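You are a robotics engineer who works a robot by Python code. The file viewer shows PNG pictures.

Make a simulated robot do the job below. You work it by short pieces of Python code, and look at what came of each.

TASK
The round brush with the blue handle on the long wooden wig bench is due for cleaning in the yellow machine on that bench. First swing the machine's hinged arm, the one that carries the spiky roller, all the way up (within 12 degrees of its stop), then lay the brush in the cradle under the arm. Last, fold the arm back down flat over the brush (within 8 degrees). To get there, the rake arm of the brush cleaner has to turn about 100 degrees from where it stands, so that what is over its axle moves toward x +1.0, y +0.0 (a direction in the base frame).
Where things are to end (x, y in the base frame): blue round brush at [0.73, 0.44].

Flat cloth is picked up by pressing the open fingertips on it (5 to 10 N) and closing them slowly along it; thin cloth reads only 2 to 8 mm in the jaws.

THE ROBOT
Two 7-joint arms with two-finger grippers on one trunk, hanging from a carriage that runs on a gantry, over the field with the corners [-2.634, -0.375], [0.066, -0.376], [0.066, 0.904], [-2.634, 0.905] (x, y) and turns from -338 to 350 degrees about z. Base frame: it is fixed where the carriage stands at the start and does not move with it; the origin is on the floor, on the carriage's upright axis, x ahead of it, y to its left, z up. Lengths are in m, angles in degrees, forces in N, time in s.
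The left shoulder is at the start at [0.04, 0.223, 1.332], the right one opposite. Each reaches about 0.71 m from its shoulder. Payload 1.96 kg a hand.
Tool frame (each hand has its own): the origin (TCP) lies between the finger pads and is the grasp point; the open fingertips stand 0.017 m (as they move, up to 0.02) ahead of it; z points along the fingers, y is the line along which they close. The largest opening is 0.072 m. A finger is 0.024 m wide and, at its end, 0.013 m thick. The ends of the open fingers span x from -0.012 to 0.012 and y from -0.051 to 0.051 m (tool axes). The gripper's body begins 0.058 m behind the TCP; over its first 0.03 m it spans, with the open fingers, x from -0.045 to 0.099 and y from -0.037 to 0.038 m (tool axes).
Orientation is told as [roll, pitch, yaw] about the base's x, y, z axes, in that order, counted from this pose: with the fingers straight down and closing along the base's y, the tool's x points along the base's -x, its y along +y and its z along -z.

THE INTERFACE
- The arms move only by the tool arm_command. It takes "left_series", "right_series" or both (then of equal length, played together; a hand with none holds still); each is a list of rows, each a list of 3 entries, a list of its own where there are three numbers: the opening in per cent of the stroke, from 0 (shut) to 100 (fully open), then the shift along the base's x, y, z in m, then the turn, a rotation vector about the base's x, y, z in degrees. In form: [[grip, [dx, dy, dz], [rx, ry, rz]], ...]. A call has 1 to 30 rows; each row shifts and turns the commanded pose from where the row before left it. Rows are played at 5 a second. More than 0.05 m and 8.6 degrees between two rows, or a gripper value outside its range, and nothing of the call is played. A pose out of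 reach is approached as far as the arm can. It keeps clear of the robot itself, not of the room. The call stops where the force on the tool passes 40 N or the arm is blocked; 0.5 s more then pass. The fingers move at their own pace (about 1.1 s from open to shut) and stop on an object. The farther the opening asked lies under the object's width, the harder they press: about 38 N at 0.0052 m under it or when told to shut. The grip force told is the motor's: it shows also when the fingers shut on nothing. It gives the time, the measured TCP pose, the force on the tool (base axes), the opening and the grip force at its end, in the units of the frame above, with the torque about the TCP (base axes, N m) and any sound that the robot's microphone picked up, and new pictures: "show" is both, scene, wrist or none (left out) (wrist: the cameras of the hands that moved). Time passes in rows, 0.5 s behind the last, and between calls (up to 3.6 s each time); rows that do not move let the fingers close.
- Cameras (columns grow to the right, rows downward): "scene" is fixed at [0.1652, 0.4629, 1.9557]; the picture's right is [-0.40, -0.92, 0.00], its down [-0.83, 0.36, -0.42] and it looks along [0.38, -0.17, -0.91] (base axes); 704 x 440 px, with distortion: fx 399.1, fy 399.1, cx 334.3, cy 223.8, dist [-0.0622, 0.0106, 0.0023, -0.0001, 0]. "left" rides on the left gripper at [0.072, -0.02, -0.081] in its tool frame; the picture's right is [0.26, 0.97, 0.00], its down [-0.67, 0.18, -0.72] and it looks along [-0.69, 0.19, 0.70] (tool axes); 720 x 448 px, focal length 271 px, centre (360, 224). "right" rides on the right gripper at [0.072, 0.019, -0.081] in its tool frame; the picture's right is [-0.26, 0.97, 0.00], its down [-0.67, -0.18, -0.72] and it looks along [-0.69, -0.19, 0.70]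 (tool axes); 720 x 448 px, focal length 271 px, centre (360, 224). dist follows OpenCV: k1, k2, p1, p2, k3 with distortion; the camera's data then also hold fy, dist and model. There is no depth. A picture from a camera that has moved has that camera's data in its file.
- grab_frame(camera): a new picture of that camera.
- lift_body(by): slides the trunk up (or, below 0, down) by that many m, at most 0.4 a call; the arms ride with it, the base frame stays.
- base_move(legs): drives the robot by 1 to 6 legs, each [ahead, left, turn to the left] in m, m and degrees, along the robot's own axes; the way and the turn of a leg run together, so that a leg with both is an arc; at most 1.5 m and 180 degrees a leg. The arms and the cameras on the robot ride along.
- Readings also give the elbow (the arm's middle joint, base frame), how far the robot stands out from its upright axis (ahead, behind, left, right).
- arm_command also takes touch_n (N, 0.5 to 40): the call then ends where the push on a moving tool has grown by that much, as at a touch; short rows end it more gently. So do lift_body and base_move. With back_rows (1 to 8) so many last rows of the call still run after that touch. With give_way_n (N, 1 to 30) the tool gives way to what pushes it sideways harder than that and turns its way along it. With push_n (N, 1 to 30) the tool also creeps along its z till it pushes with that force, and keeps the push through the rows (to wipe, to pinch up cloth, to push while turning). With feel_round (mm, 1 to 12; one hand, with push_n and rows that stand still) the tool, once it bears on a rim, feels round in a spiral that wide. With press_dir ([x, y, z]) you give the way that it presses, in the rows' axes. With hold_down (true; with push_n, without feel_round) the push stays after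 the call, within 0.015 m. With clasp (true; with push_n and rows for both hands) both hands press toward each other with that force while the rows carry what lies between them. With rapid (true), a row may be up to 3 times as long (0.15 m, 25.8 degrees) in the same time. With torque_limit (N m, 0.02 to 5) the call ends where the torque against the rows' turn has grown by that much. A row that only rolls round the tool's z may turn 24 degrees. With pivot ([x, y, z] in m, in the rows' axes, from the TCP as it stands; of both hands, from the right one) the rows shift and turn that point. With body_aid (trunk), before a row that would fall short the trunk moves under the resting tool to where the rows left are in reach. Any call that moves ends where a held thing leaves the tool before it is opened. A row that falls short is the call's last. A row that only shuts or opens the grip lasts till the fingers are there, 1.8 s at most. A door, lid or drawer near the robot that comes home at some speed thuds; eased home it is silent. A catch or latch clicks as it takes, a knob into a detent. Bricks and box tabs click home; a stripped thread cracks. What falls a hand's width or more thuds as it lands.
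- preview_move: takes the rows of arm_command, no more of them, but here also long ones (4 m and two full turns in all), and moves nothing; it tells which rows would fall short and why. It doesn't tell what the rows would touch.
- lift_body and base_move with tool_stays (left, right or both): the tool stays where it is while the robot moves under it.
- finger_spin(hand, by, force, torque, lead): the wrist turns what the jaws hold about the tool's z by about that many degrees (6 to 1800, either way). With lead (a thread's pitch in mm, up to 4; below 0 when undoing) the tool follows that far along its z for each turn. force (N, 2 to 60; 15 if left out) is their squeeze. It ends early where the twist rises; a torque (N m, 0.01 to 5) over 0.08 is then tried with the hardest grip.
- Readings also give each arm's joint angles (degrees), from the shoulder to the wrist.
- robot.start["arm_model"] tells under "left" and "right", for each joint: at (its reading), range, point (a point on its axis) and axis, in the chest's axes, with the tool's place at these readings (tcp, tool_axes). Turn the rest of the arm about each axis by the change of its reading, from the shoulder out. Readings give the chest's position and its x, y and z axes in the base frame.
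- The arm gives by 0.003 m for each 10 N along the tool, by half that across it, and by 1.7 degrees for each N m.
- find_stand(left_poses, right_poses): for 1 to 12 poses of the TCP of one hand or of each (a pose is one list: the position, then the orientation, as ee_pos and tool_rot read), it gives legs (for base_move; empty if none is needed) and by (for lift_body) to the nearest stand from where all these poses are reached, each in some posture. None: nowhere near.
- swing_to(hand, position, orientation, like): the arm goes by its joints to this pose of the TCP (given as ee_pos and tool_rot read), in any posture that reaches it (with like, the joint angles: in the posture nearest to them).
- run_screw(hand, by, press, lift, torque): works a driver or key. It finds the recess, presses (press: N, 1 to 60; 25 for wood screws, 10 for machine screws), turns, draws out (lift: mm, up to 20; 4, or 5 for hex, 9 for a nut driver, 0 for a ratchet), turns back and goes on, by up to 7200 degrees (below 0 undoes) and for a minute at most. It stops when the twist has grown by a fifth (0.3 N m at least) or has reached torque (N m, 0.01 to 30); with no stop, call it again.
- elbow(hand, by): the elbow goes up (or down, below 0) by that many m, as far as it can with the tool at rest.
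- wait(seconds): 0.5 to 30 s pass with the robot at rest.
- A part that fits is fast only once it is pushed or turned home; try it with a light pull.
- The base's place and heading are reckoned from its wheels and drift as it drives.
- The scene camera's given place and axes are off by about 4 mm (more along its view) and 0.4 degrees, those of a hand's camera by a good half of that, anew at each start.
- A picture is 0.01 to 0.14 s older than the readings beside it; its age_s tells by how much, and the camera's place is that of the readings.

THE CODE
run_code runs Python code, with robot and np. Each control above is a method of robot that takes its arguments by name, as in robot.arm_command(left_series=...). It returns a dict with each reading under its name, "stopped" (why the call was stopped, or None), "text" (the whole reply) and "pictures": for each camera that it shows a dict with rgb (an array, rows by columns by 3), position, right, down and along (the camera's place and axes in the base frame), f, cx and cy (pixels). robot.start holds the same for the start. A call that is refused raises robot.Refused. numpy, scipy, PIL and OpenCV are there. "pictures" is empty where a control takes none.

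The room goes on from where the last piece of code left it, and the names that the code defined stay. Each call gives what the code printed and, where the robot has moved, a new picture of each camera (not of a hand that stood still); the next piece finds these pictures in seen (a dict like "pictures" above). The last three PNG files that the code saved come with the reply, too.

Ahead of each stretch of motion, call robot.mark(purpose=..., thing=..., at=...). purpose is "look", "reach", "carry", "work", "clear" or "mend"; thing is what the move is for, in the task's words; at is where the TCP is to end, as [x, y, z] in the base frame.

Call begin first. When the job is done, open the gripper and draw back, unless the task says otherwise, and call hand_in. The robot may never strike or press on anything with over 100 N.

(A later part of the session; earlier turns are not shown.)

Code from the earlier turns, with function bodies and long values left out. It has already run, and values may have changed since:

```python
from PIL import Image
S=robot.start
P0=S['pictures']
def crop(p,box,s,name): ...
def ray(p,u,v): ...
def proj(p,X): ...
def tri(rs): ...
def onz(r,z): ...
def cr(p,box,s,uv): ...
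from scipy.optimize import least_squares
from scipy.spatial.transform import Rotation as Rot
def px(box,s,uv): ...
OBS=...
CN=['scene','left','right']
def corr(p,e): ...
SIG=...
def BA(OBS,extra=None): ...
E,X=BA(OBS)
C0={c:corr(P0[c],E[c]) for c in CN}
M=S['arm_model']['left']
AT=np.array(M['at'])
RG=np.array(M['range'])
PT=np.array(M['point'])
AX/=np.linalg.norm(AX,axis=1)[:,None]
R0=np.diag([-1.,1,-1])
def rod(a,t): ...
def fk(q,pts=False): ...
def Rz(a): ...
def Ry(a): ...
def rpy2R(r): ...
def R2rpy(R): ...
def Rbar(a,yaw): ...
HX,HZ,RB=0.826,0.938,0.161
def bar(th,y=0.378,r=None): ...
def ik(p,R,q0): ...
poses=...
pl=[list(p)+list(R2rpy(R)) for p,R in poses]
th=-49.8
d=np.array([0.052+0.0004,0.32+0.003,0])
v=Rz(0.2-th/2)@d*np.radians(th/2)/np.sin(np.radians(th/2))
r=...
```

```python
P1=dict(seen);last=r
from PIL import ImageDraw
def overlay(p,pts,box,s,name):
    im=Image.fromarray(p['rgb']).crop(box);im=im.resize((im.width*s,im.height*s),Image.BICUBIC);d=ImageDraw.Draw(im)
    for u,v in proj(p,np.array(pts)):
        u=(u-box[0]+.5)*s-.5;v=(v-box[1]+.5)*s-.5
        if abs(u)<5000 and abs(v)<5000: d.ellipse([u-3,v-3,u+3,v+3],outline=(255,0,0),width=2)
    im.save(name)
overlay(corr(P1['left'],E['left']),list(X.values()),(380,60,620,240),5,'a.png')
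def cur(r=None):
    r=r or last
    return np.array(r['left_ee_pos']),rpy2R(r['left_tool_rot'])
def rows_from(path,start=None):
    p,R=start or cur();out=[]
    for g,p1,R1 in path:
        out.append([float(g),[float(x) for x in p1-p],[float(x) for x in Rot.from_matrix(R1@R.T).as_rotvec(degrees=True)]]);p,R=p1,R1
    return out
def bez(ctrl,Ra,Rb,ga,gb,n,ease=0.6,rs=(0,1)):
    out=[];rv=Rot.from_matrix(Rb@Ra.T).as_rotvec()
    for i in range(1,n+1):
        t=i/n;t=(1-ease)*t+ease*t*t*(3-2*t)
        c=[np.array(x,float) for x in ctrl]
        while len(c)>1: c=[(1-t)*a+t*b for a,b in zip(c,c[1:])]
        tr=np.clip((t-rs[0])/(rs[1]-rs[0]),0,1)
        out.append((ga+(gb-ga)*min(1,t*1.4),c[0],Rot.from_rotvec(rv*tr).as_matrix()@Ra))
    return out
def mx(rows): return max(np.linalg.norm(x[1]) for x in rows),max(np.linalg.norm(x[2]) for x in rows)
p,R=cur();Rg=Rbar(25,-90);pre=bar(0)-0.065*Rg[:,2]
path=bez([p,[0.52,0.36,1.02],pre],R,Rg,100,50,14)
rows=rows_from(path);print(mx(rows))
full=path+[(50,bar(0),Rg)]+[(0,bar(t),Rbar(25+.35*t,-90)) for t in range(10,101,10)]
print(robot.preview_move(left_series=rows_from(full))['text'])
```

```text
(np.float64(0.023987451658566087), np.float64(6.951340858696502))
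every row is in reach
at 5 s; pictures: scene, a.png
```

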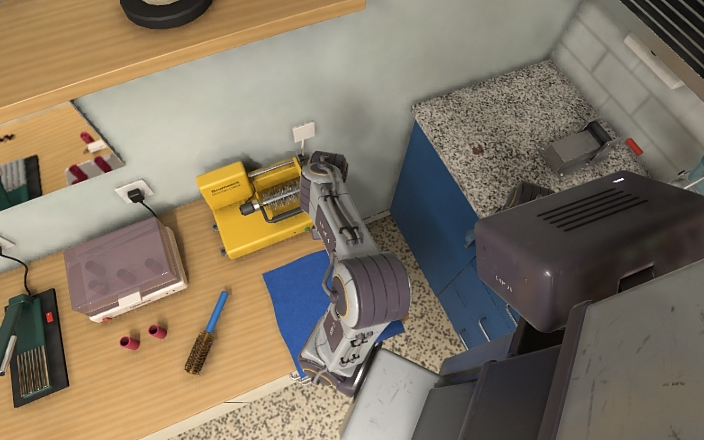

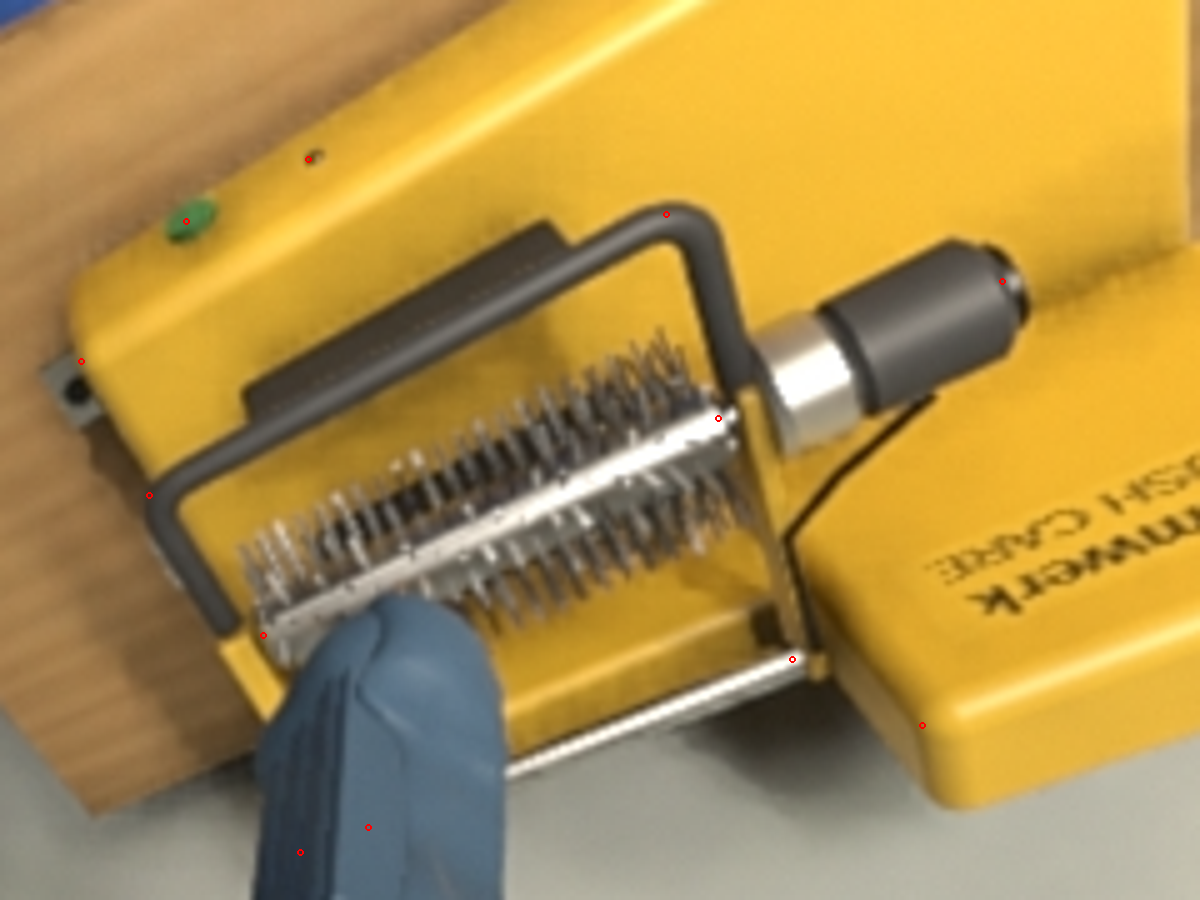

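```python
robot.mark(purpose="reach",thing="handle of the machine's hinged arm",at=[0.665,0.378,0.936])
last=robot.arm_command(left_series=rows);print(last['text'])
```

```text
time_s: 8.1
left_ee_pos: [0.6054, 0.377, 0.965]
left_tool_rot: [64.7, -0.3, -90.0]
left_force: [0.0, -0.1, 0.4]
left_wrist_torque: [0.01, -0.01, 0.05]
left_width: 0.0378
left_finger_force: 0.1
left_joint angles: [97.1, -10.3, -21.3, 129.0, 59.0, 51.0, 15.7]
left_elbow: [0.3885, 0.219, 1.2197]
right_ee_pos: [0.3069, 0.0601, 1.2209]
right_tool_rot: [0.1, -0.1, -49.4]
right_force: [0.7, 0.6, 0.8]
right_wrist_torque: [0.01, 0.0, 0.01]
right_width: 0.0721
right_finger_force: 0.0
right_joint angles: [153.3, -14.0, 48.5, 73.3, 45.3, -74.2, 4.8]
right_elbow: [0.055, 0.1052, 1.4252]
left joints allow a turn about the tool's z of: [190.0, -170.0]
trunk travel left (down, up): [-0.535, 0.305]
robot x, y, heading: [0.0482, 0.3255, -49.3]
stands out: [0.412, 0.094, 0.488, 0.284]
chest position: [0.0507, 0.3242, 1.2123]
chest axes: [[0.6485, -0.7612, -0.0001], [0.7612, 0.6485, -0.0001], [0.0001, 0.0, 1.0]]
at 8 s; pictures: scene, left
```

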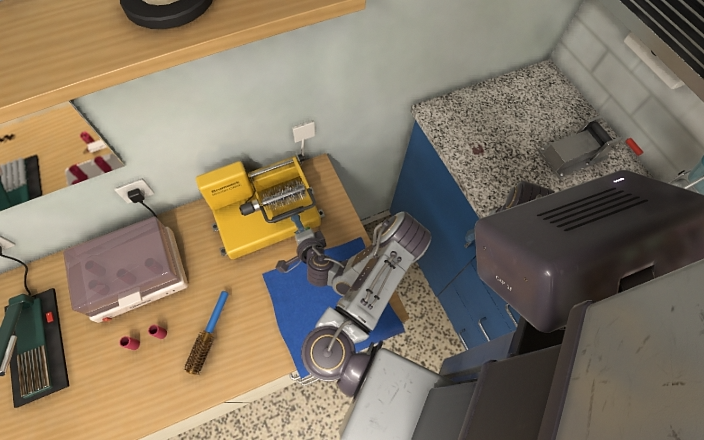

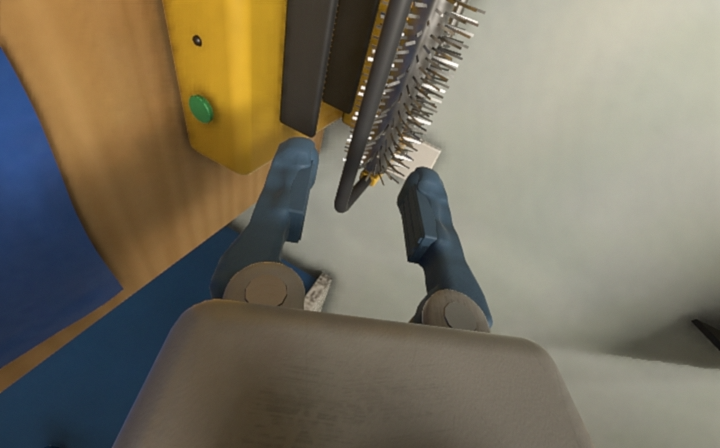

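```python
P2=dict(seen)
L2=corr(P2['left'],E['left']);L1=corr(P1['left'],E['left'])
pts=[bar(0,y) for y in np.arange(.31,.45,.02)]+[[HX,y,HZ] for y in np.arange(.31,.45,.02)]+[X['green'],X['led']]
overlay(L2,pts,(160,0,500,240),4,'a.png')
overlay(L1,pts,(400,85,570,230),7,'b.png')
overlay(C0['right'],pts,(495,120,655,230),7,'c.png')
```

```text
at 8 s; pictures: a.png, b.png, c.png
```

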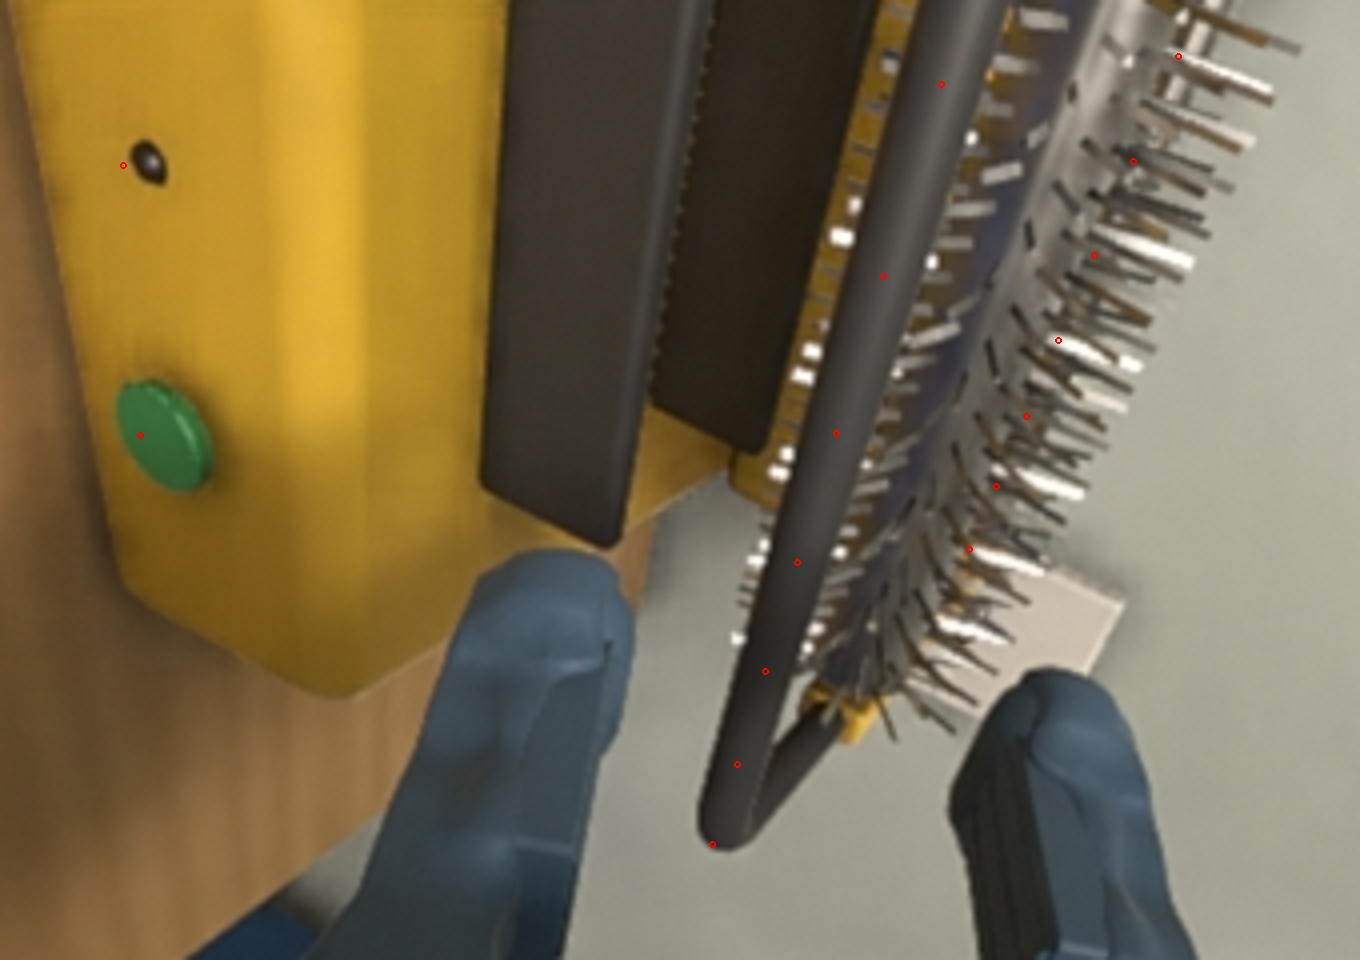

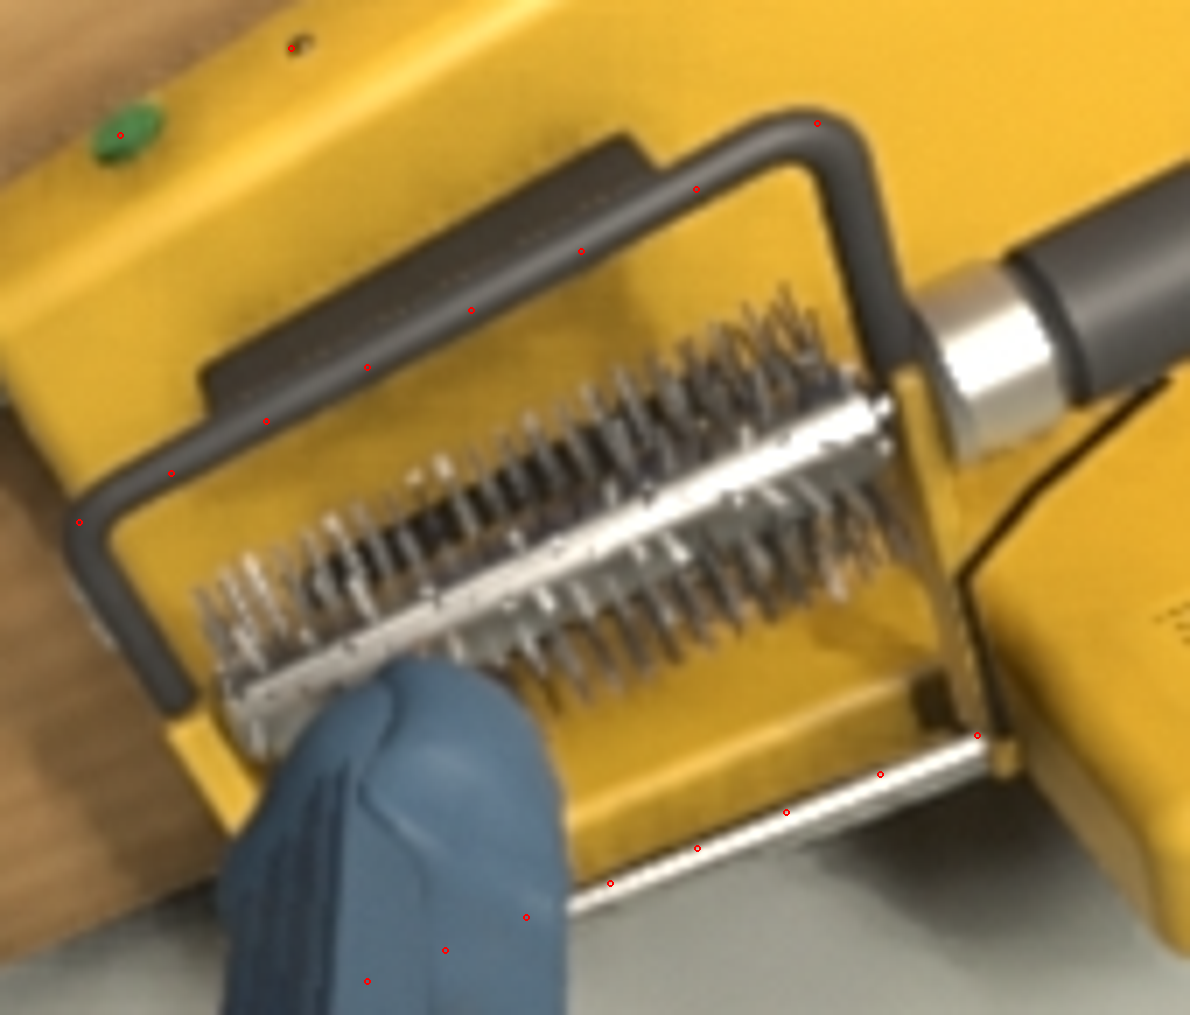

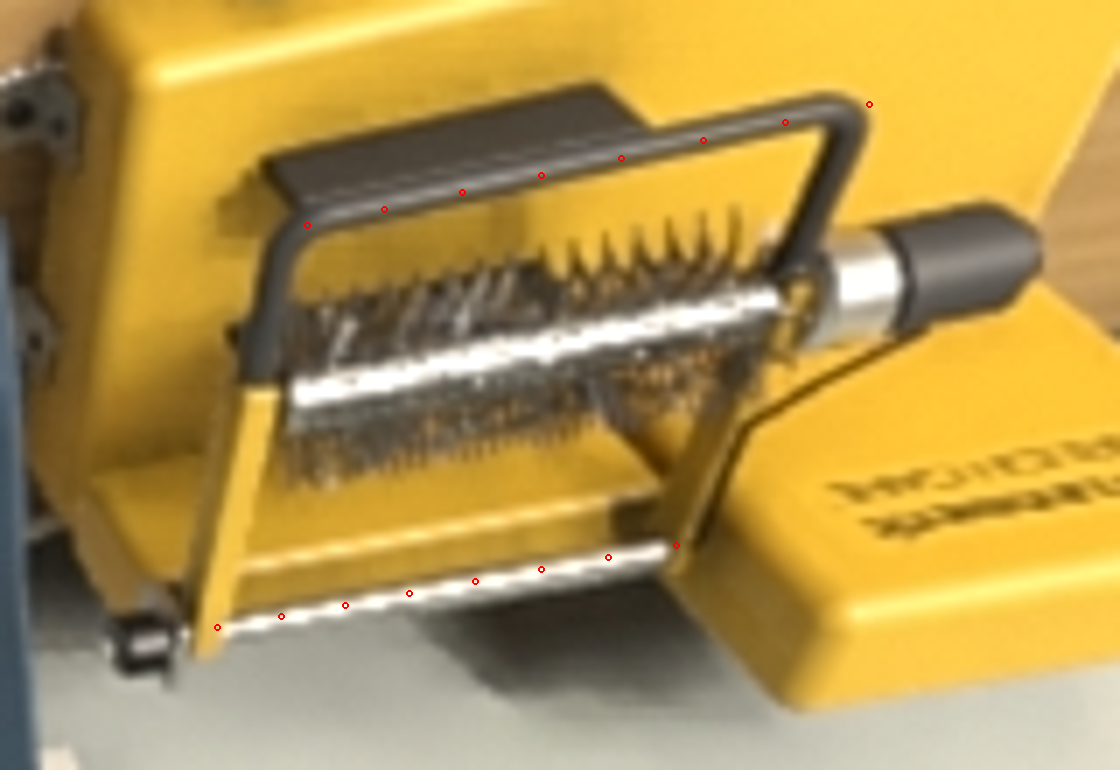

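```python
OB=[o+(0,) for o in OBS if o[0] in('green','led','knob','bh_end','bh_neck','b_tip')]
OB+=[('screw','scene',P0['scene'],px((180,130),6,(845,497)),0),('screw','left',P0['left'],px((265,150),6,(178,188)),0),('screw','right',P0['right'],px((480,70),5,(87,331)),0),('screw','left',P1['left'],px((380,60),5,(78,391)),1)]
OB+=[('green','left',P1['left'],px((400,85),7,(127,134)),1),('led','left',P1['left'],px((400,85),7,(299,46)),1),('green','left',P2['left'],px((160,0),4,(164,436)),1),('led','left',P2['left'],px((160,0),4,(149,163)),1)]
OB+=[('crFRb','left',P2['left'],px((160,0),4,(481,488)),1),('crFRb','left',P1['left'],px((400,85),7,(197,374)),1),('crFRb','right',P0['right'],px((495,120),7,(260,157)),0),('crFRb','left',P0['left'],px((265,150),6,(288,298)),0)]
OB+=[('crFLb','left',P1['left'],px((400,85),7,(625,130)),1),('crFLb','right',P0['right'],px((495,120),7,(597,82)),0),('crFLb','left',P0['left'],px((265,150),6,(508,342)),0)]
LN=[('bar','left',P2['left'],px((160,0),4,u),1) for u in[(943,85),(838,434),(741,764)]]+[('bar','left',P1['left'],px((400,85),7,u),1) for u in[(470,298),(690,177),(170,466)]]+[('bar','right',P0['right'],px((495,120),7,u),0) for u in[(462,184),(703,133)]]+[('bar','left',P0['left'],px((265,150),6,(380,385)),0),('bar','scene',P0['scene'],px((180,130),6,(775,462)),0)]
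LN+=[('ax','left',P1['left'],px((400,85),7,u),1) for u in[(785,836),(970,756)]]+[('ax','right',P0['right'],px((495,120),7,(475,590)),0),('ax','scene',P0['scene'],px((180,130),6,(550,230)),0),('ax','left',P0['left'],px((265,150),6,(320,649)),0),('ax','left',P2['left'],px((160,0),4,(1198,40)),1)]
def drift(p,d):
    q=dict(p);R=Rz(d[2]);c=np.array([.05,.325,0])
    q['position']=R@(p['position']-c)+c+[d[0],d[1],0]
    for k in('right','down','along'): q[k]=R@p[k]
    return q
def BA2(OB,LN):
    names=sorted({o[0] for o in OB});ln=sorted({o[0] for o in LN})
    X0=[tri([ray(o[2],*o[3]) for o in OB if o[0]==n])[0] for n in names]
    def un(x):
        E={c:x[6*i:6*i+6]*SIG[c] for i,c in enumerate(CN)};d=x[18:21]*[.003,.003,.3]
        return E,d,x[21]*.02,dict(zip(ln,x[22:22+2*len(ln)].reshape(-1,2))),dict(zip(names,x[22+2*len(ln):].reshape(-1,3)))
    def res(x):
        E,d,sl,L,X=un(x);r=[x[:22]];ch={}
        def cam(c,p,new):
            if id(p) not in ch:
                q=corr(p,E[c]);ch[id(p)]=q if new else drift(q,d)
            return ch[id(p)]
        for n,c,p,uv,new in OB:
            q=cam(c,p,new);dist=np.linalg.norm(X[n]-q['position'])
            r.append((proj(q,X[n])[0]-uv)/np.hypot(.5,.0006*q['f']/dist))
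        for n,c,p,uv,new in LN:
            q=cam(c,p,new);o,dd=ray(q,*uv);A=np.array([L[n][0],.38,L[n][1]]);nn=np.cross(dd,[sl,1,0]);nn/=np.linalg.norm(nn)
            r.append([(A-o)@nn/np.hypot(.0006,.5*np.linalg.norm(A-o)/q['f'])])
        return np.concatenate(r)
    s=least_squares(res,np.r_[np.zeros(22),np.tile([.75,.93],len(ln)),np.ravel(X0)],loss='soft_l1',f_scale=2,x_scale='jac')
    print(s.x[:18].reshape(3,6),np.sqrt(np.mean(s.fun[22:]**2)),np.abs(s.fun[22:]).max())
    return un(s.x)
E,D,sl,L,X2=BA2(OB,LN);print(D,sl,L)
for k,v in X2.items(): print(k,v)
```

```text
[[ 0.0003  0.499  -0.1552 -1.1616  0.1121  0.3583]
 [-0.1804  1.467   0.1375 -1.4736  0.0465 -0.2239]
 [-0.0963 -0.0985 -0.0463  0.0417 -0.0938 -0.1172]] 0.3702629908047028 1.4081834894922838
[ 0.0013  0.0001 -0.0112] -0.007945565644270984 {'ax': array([0.8313, 0.9405]), 'bar': array([0.6638, 0.9389])}
b_tip [0.3838 0.7845 0.8349]
bh_end [0.5618 0.638  0.8251]
bh_neck [0.4697 0.713  0.8296]
crFLb [0.695  0.4332 0.8618]
crFRb [0.695  0.3356 0.8621]
green [0.6507 0.3445 0.8302]
knob [0.8263 0.287  0.942 ]
led [0.6548 0.3843 0.8303]
screw [0.696  0.2811 0.8043]
at 8 s; pictures: none, as the robot has not moved
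```

```python
C0={c:drift(corr(P0[c],E[c]),D) for c in CN}
L1=corr(P1['left'],E['left']);L2=corr(P2['left'],E['left']);R1=corr(P1['right'],E['right'])
print(tri([cr(C0['scene'],(180,130),6,(877,142)),cr(L1,(380,60),5,(95,817)),ray(R1,670.5,117)]))
for uv in [(325,553),(800,607),(950,630)]:
    print(onz(cr(C0['left'],(265,150),6,uv),0.803))
print(onz(ray(L1,690,95),.803))
crop(P1['right'],(620,70,720,140),8,'a.png')
crop(P2['scene'],(265,190,345,290),10,'b.png')
crop(P2['left'],(200,120,510,340),4,'c.png')
```

```text
(array([0.9064, 0.174 , 0.796 ]), [np.float64(1.8), np.float64(1.3), np.float64(1.4)])
[0.9287 0.3829 0.803 ]
[0.9046 0.6549 0.803 ]
[0.9018 0.7476 0.803 ]
[0.9042 0.722  0.803 ]
at 8 s; pictures: a.png, b.png, c.png
```

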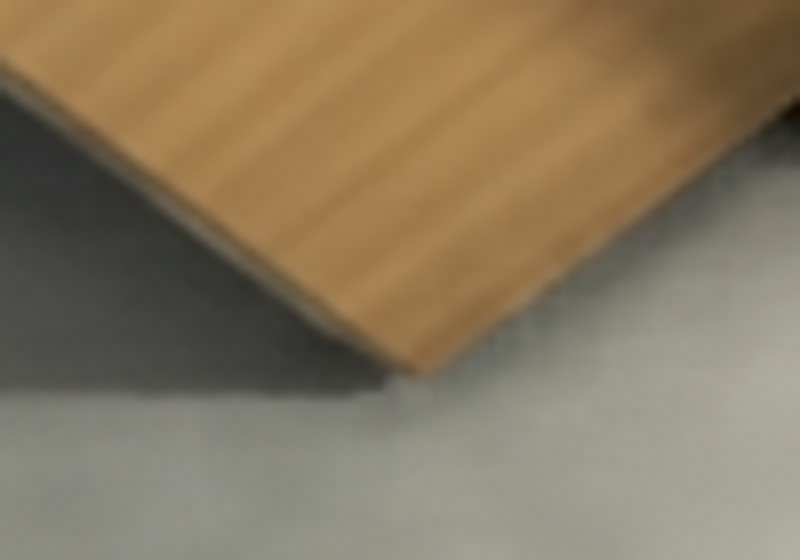

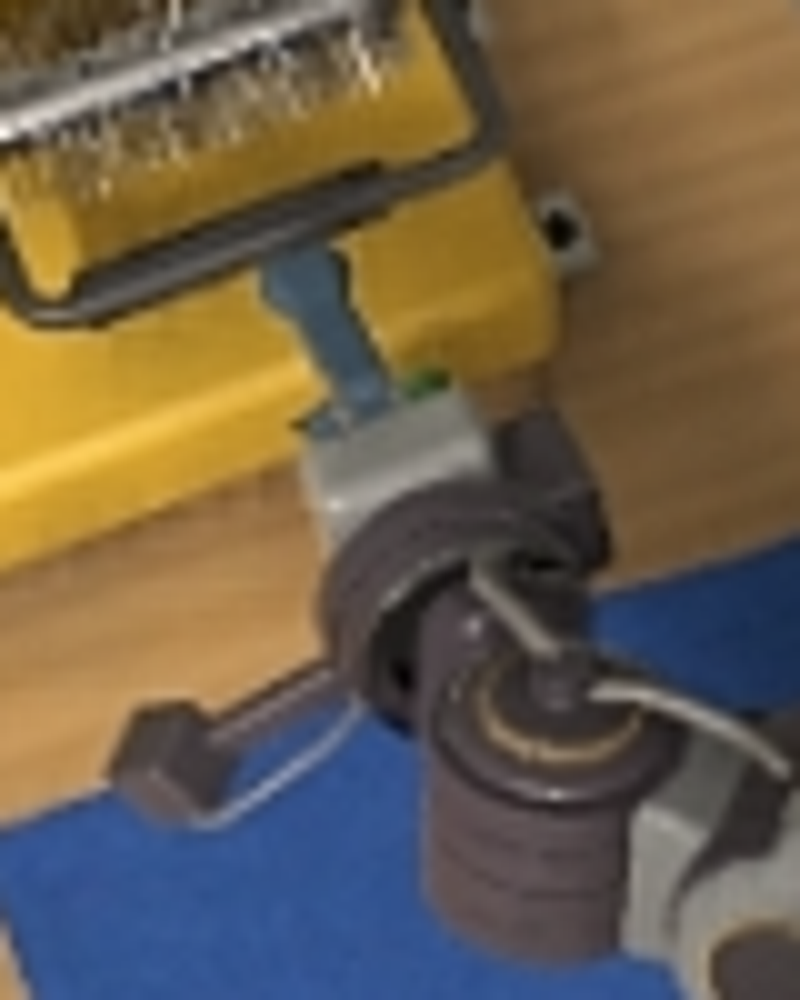

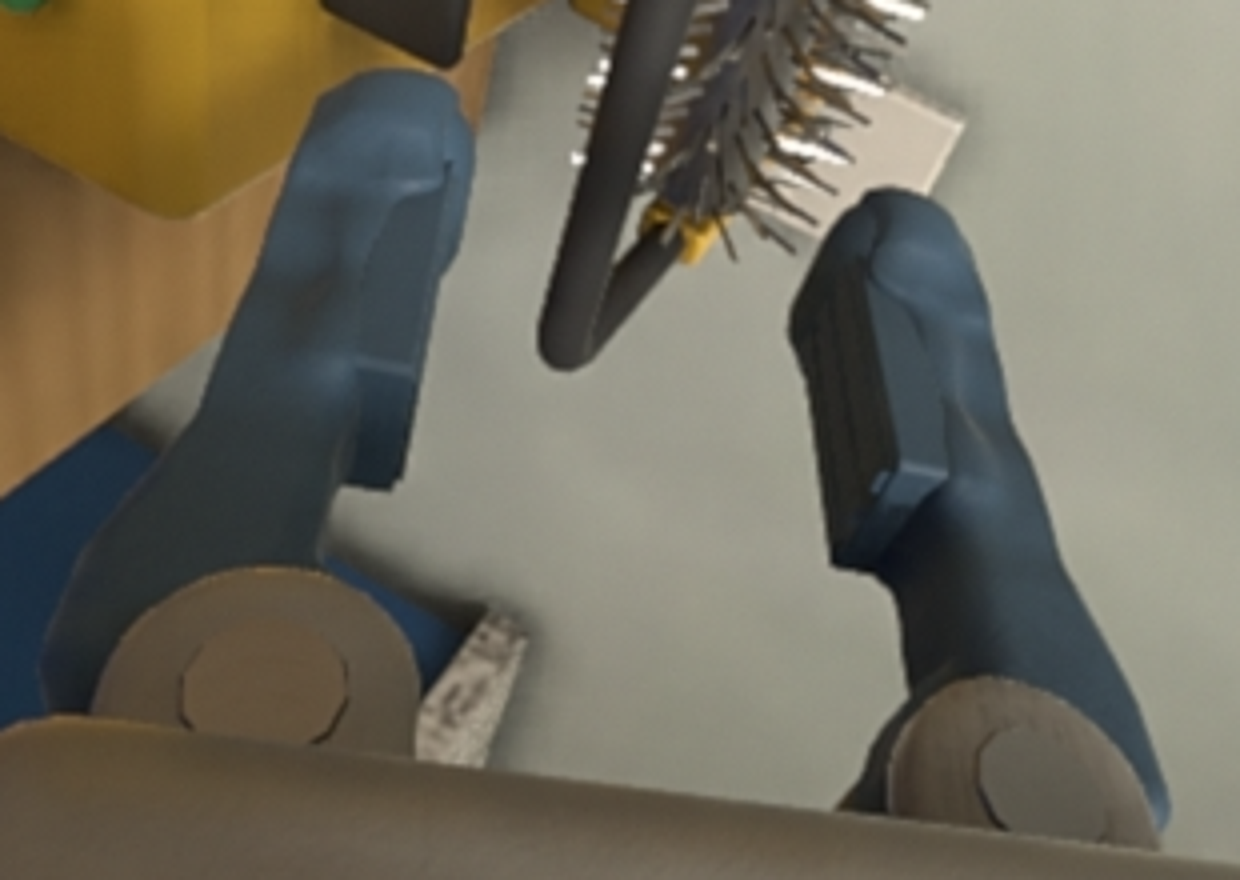

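```python
HX,HZ,RB=0.829,0.9395,0.165
cmd=(path[-1][1],path[-1][2])
def go(path,**kw):
    global last,cmd
    rows=rows_from(path,cmd);m=mx(rows);assert m[0]<=.05 and m[1]<=8.6,m
    last=robot.arm_command(left_series=rows,**kw)
    cmd=(path[-1][1],path[-1][2]) if last['stopped'] is None else cur()
    print('stopped:',last['stopped'])
    print('\n'.join(l for l in last['text'].split('\n') if not l.startswith(('right','trunk','robot x','stands','chest a'))))
    print('aim',path[-1][1])
    return last
robot.mark(purpose="reach",thing="handle of the machine's hinged arm",at=[float(x) for x in bar(0)])
path=bez([cmd[0],bar(0)],Rg,Rg,50,40,5)+[(10,bar(0),Rg)]*2
go(path);
```

```text
stopped: None
time_s: 10.3
left_ee_pos: [0.6628, 0.377, 0.9381]
left_tool_rot: [65.1, -0.3, -89.9]
left_force: [-0.4, 0.0, 0.4]
left_mean force: [0.09, -0.11, -0.12]
left_wrist_torque: [0.01, -0.01, 0.03]
left_width: 0.0074
left_finger_force: 0.1
left_joint angles: [95.6, -4.0, -28.9, 113.6, 38.5, 49.7, -6.0]
left_elbow: [0.4107, 0.2346, 1.2122]
left joints allow a turn about the tool's z of: [190.0, -330.0]
chest position: [0.0508, 0.3242, 1.2123]
aim [0.664  0.378  0.9395]
at 10 s; pictures: scene, left
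```

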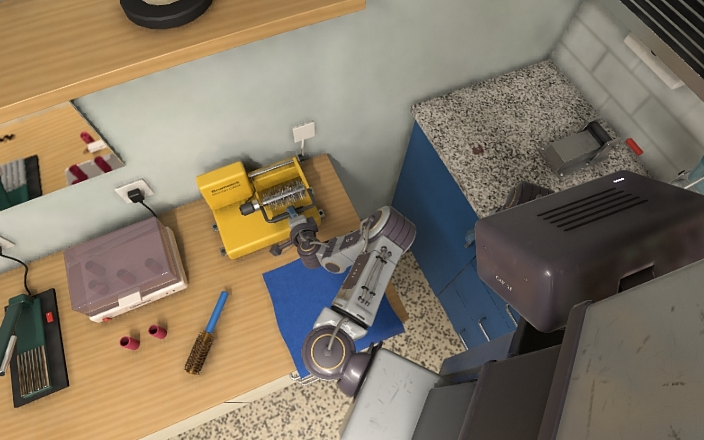

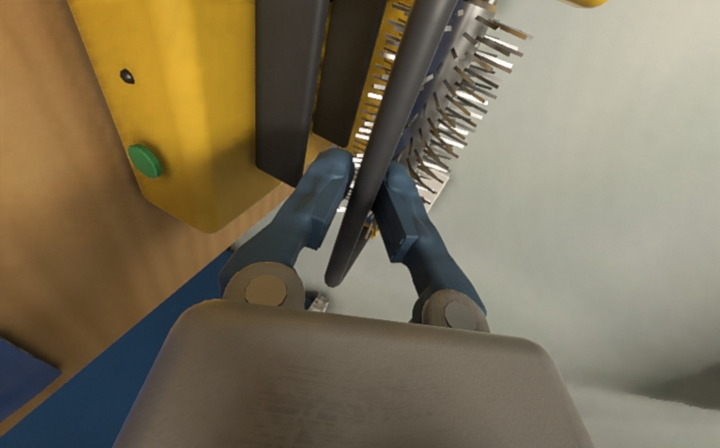

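```python
P3=dict(seen);L3=corr(P3['left'],E['left'])
p,R=cur()
pts=[bar(0,y) for y in np.arange(.318,.45,.02)]+[p+R@[0.008,y,z] for y in(-.005,.005) for z in(-.01,0,.01,.02)]
overlay(L3,pts,(280,100,460,300),6,'a.png')
```

```text
at 10 s; pictures: a.png
```

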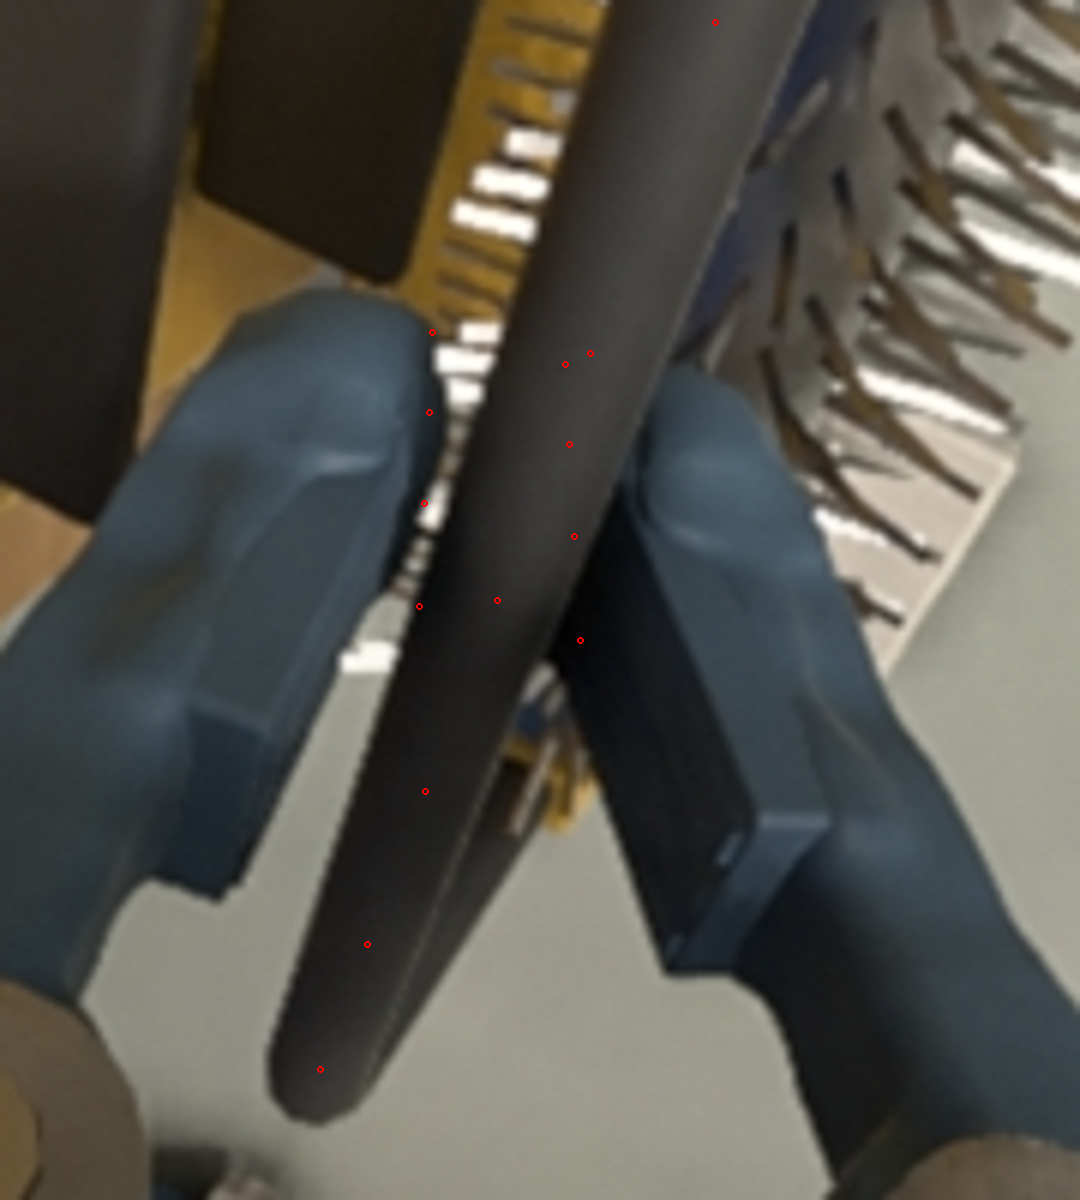

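```python
robot.mark(purpose="work",thing="machine's hinged arm",at=[float(x) for x in bar(100)])
def arc(t0,t1,n,g,yaw,ease=.5):
    out=[]
    for i in range(1,n+1):
        s=i/n;s=(1-ease)*s+ease*s*s*(3-2*s);t=t0+(t1-t0)*s
        out.append((g,bar(t),Rbar(25+.35*t,yaw)))
    return out
go([(3,bar(0),Rg)]+arc(0,88,20,3,-90));
```

```text
stopped: None
time_s: 15.5
left_ee_pos: [0.8177, 0.3773, 1.1007]
left_tool_rot: [33.1, 0.0, -90.0]
left_force: [0.2, -2.7, -22.1]
left_wrist_torque: [0.03, 0.2, -0.12]
left_width: 0.0001
left_finger_force: 33.1
left_joint angles: [122.0, 22.3, -57.9, 58.6, -35.3, -24.9, -51.9]
left_elbow: [0.4681, 0.3596, 1.3236]
left joints allow a turn about the tool's z of: [190.0, -320.0]
chest position: [0.0491, 0.324, 1.2107]
aim [0.8232 0.378  1.1044]
at 15 s; pictures: scene, left
```

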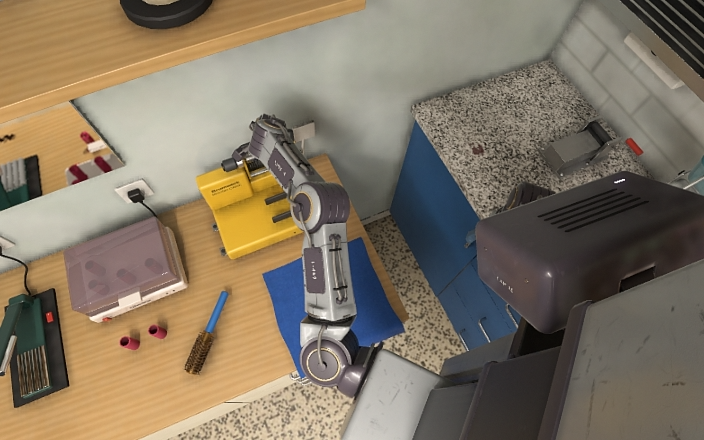

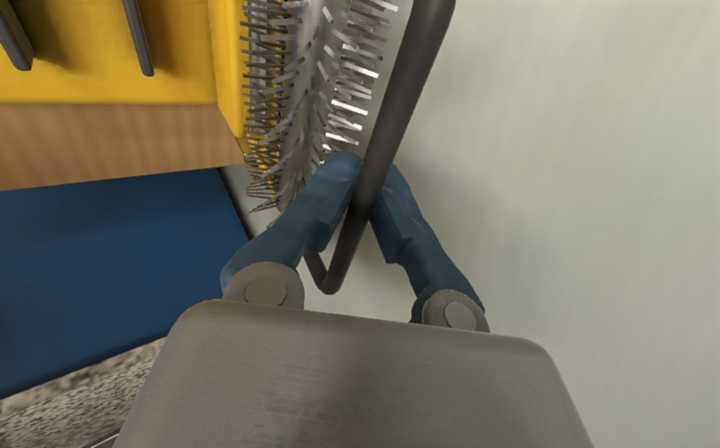

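```python
P4=dict(seen)
HX,HZ,RB=0.827,0.937,0.1625
path=[(3,bar(t),Rbar(25+.35*t,-90)) for t in (91,93,95,97,99,100.5,102,103.5)]
go(path,touch_n=8);
```

```text
stopped: stopped in row 3 (left hand): the force on the tool changed by as much as was asked; the commanded pose now lies on the row's line, as far along as the tool got
time_s: 16.7
left_ee_pos: [0.8263, 0.3767, 1.0999]
left_tool_rot: [32.6, 0.0, -90.2]
left_force: [0.7, 0.5, -15.7]
left_wrist_torque: [-0.06, -0.09, -0.05]
left_width: 0.0001
left_finger_force: 33.5
left_joint angles: [120.9, 24.9, -56.4, 53.5, -35.5, -27.9, -51.3]
left_elbow: [0.4793, 0.3689, 1.3141]
left joints allow a turn about the tool's z of: [190.0, -340.0]
chest position: [0.051, 0.3236, 1.2123]
stopped in row 3 (left hand): the force on the tool changed by as much as was asked; the commanded pose now lies on the row's line, as far along as the tool got
aim [0.8649 0.378  1.095 ]
at 17 s; pictures: scene, left
```

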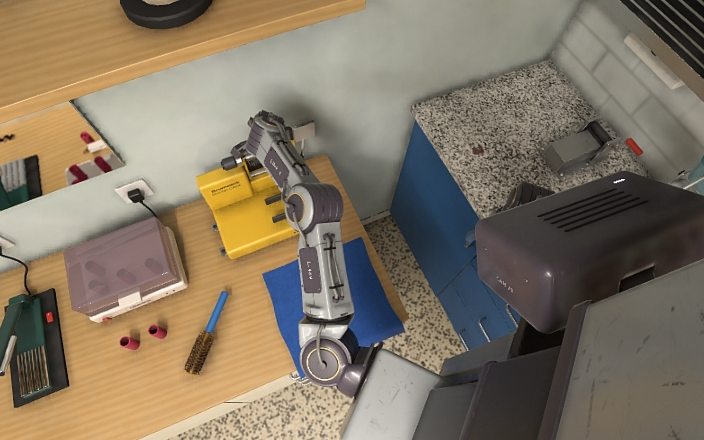

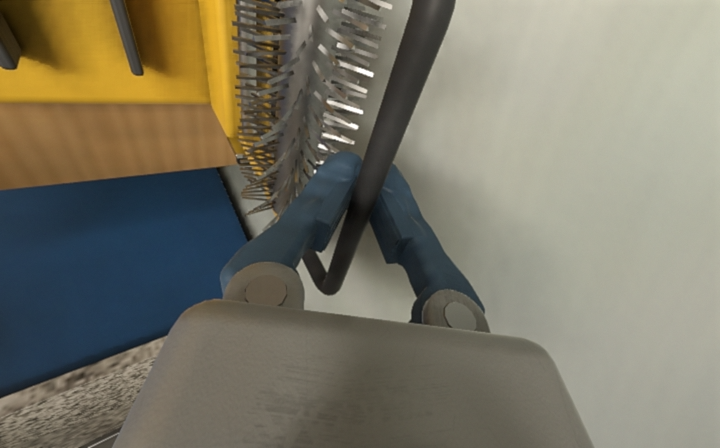

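```python
P5=dict(seen)
HX,HZ,RB=0.827,0.9375,0.163
path=[(10,bar(t),Rbar(25+.35*t,-90)) for t in (90.5,92,94,96,97.5)]
go(path);
```

```text
stopped: None
time_s: 18.2
left_ee_pos: [0.8489, 0.3761, 1.0985]
left_tool_rot: [30.8, -0.1, -89.7]
left_force: [0.3, 0.2, 0.5]
left_wrist_torque: [0.02, -0.02, 0.02]
left_width: 0.0068
left_finger_force: 0.0
left_joint angles: [114.9, 35.4, -46.1, 32.6, -33.5, -41.1, -50.5]
left_elbow: [0.4963, 0.4032, 1.2781]
left joints allow a turn about the tool's z of: [130.0, -300.0]
chest position: [0.0521, 0.3246, 1.2124]
aim [0.8483 0.378  1.0991]
at 18 s; pictures: scene, left
```

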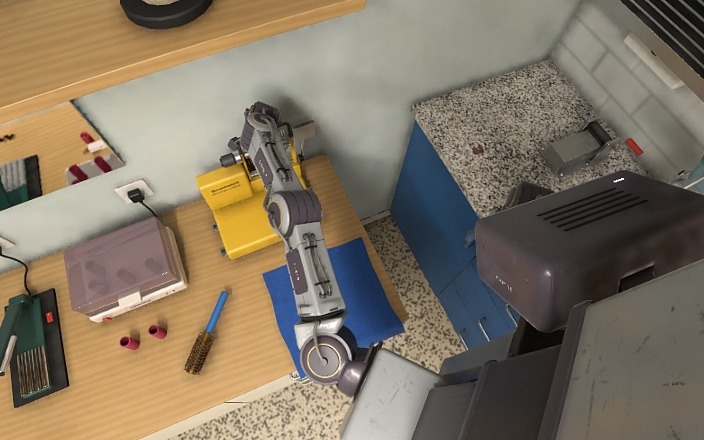

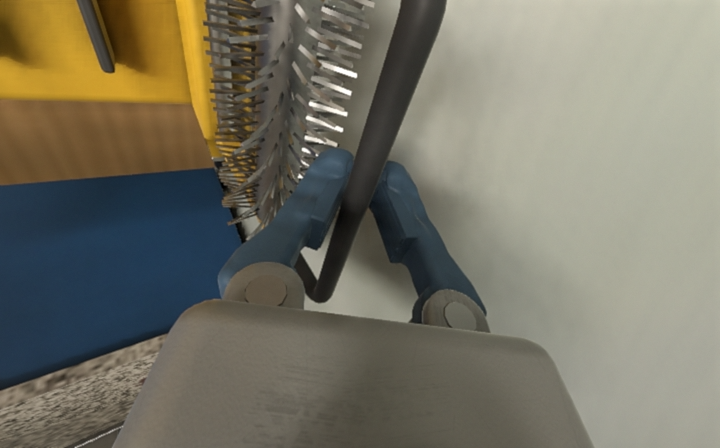

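```python
P6=dict(seen)
path=[(10,bar(t,r=0.164),Rbar(a,-90)) for t,a in ((99,58),(100.5,57),(102,56),(103,55.3),(104,54.6),(105,54))]
go(path,touch_n=5);
```

```text
stopped: None
time_s: 19.8
left_ee_pos: [0.8697, 0.3785, 1.0948]
left_tool_rot: [35.7, 0.0, -89.7]
left_force: [-4.3, 0.9, -1.8]
left_wrist_torque: [0.02, -0.05, -0.04]
left_width: 0.0073
left_finger_force: 0.8
left_joint angles: [109.8, 38.2, -41.9, 25.2, -28.8, -39.7, -52.1]
left_elbow: [0.5003, 0.4103, 1.2578]
left joints allow a turn about the tool's z of: [120.0, -290.0]
chest position: [0.0505, 0.3242, 1.2115]
aim [0.8694 0.378  1.0959]
at 20 s; pictures: scene, left
```

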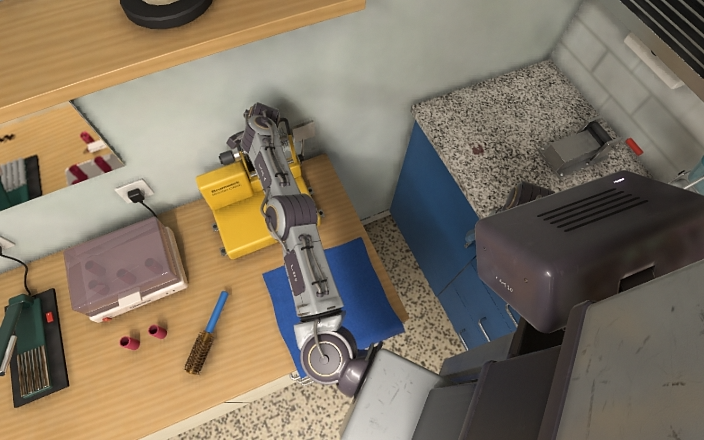

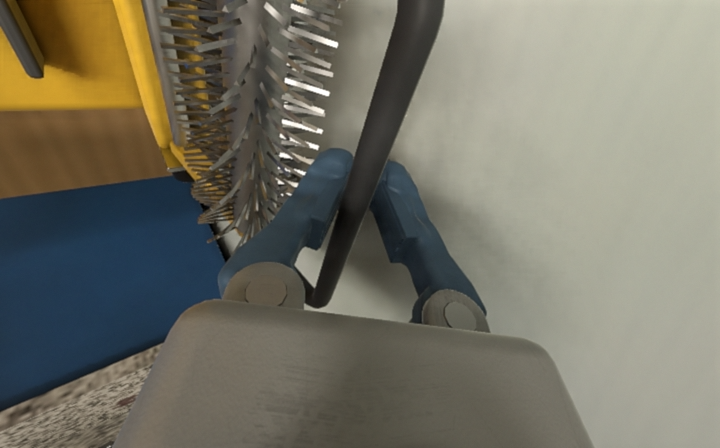

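```python
P7=dict(seen)
def ony(r,y):
    o,d=r;return o+d*(y-o[1])/d[1]
o,d=ray(L3,332,279)
for y in(.305,.31,.315): print(y,ony((o,d),y))
for P,uv in((P4,(329,286)),(P5,(329,286)),(P6,(319.5,294.5)),(P7,(318,299.5))):
    Lc=corr(P['left'],E['left']);b=ony(ray(Lc,*uv),.3165);print(b,np.degrees(np.arctan2(b[2]-.9395,.829-b[0])),np.hypot(b[2]-.9395,.829-b[0]))
L7=corr(P7['left'],E['left'])
overlay(L7,[[.829,y,.9395] for y in np.arange(.31,.45,.02)]+[[b[0],y,b[2]] for y in np.arange(.3165,.45,.02)],(0,0,460,330),3,'a.png')
```

```text
0.305 [0.6713 0.305  0.9377]
0.31 [0.6681 0.31   0.9383]
0.315 [0.6649 0.315  0.939 ]
[0.8132 0.3165 1.1023] 84.45669603461472 0.1635476937599482
[0.8225 0.3165 1.102 ] 87.72106092962551 0.16266135174075005
[0.8391 0.3165 1.1021] 93.5700013535388 0.16295713991373387
[0.8574 0.3165 1.099 ] 100.10798385862678 0.1620347076305756
at 20 s; pictures: a.png
```

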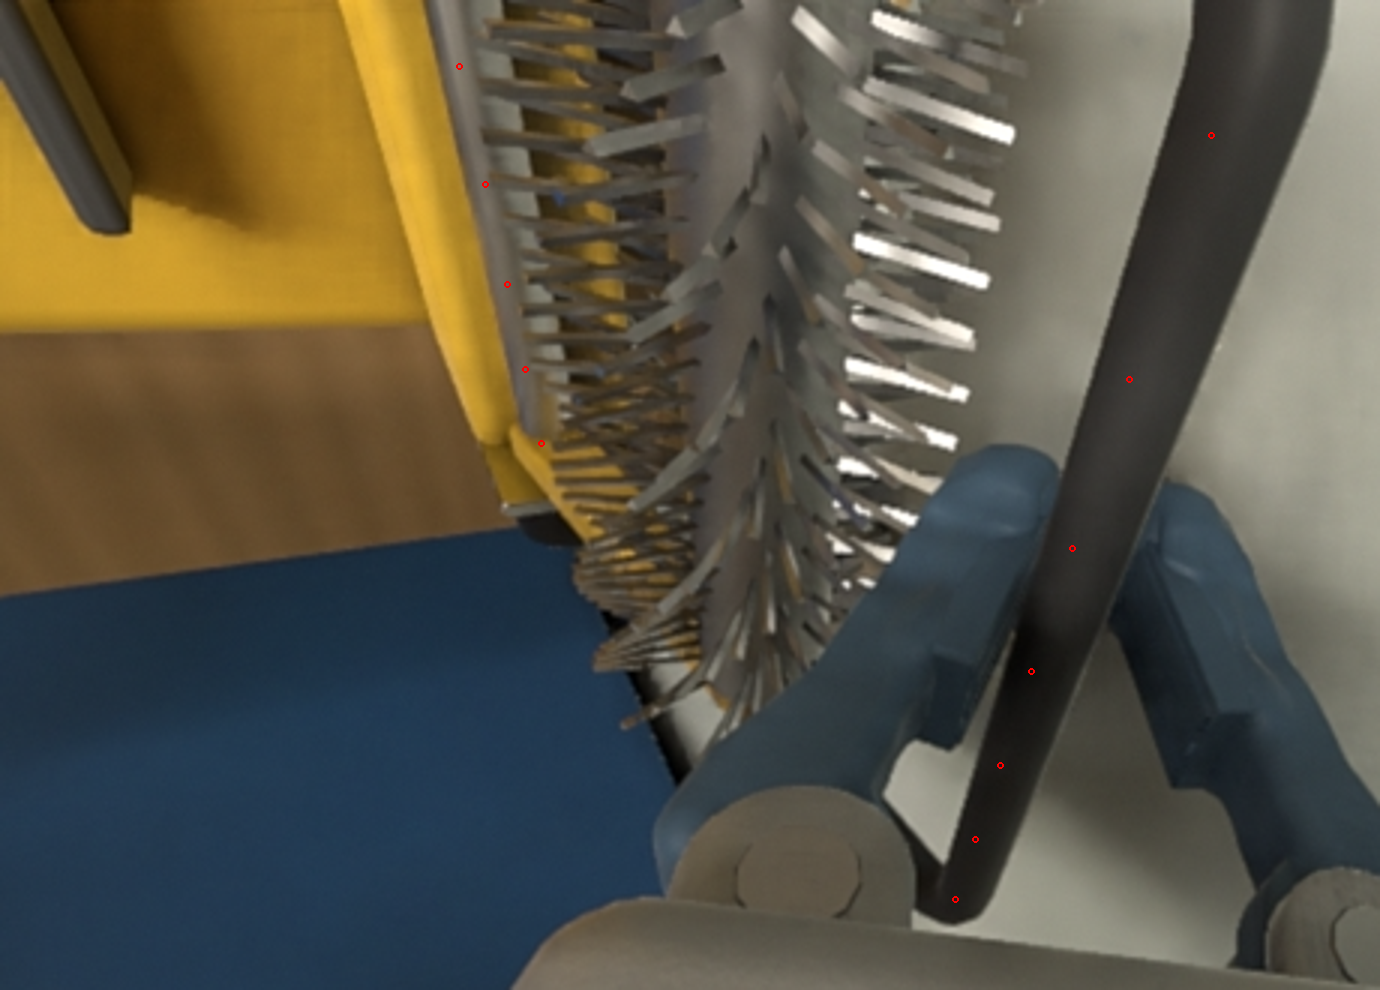

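```python
Ru=Rbar(54,-90);top=np.array([0.859,0.378,1.0995]);zt=Ru[:,2]
rel=[(18,top+0.003*zt,Ru),(28,top,Ru),(28,top,Ru),(28,top-0.008*zt,Ru),(28,top-0.024*zt,Ru),(28,top-0.048*zt,Ru)]
neck,hend=X2['bh_neck'],X2['bh_end'];u=(hend-neck);u[2]=0;u/=np.linalg.norm(u);yawb=np.degrees(np.arctan2(u[1],u[0]));print(yawb)
gp=neck+0.03*u;gp[2]=0.823
Rp=Rz(yawb)@R0;s0=rel[-1][1]
path=bez([s0,s0-0.07*zt+[-.02,0,0],gp+[0.02,-0.03,0.26],gp+[0,0,0.085]],Ru,Rp,28,65,19,ease=.5)
print(mx(rows_from(rel+path,cmd)))
print(robot.preview_move(left_series=rows_from(rel+path+[(65,gp,Rp),(0,gp+[0.05,-0.04,.14],Rz(0)@R0),(0,np.array([.728,.47,.97]),Rbar(85,90)),(0,np.array([.728,.47,.885]),Rbar(85,90))],cmd))['text'])
robot.mark(purpose="clear",thing="machine's hinged arm",at=[float(x) for x in s0])
go(rel);P8=robot.grab_frame(camera='left')['pictures']
```

```text
-39.17439912919827
(np.float64(0.04522234050381873), np.float64(4.0493288021715035))
every row is in reach
stopped: None
time_s: 21.5
left_ee_pos: [0.8316, 0.3789, 1.1381]
left_tool_rot: [35.8, 0.0, -89.7]
left_force: [-0.2, 0.3, 0.6]
left_wrist_torque: [-0.02, -0.02, -0.03]
left_width: 0.0203
left_finger_force: 0.1
left_joint angles: [124.1, 23.5, -59.5, 53.3, -36.4, -28.0, -50.3]
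left_elbow: [0.4696, 0.3696, 1.3279]
left joints allow a turn about the tool's z of: [190.0, -340.0]
chest position: [0.051, 0.3246, 1.2121]
aim [0.8308 0.378  1.1383]
at 21 s; pictures: scene, left
```

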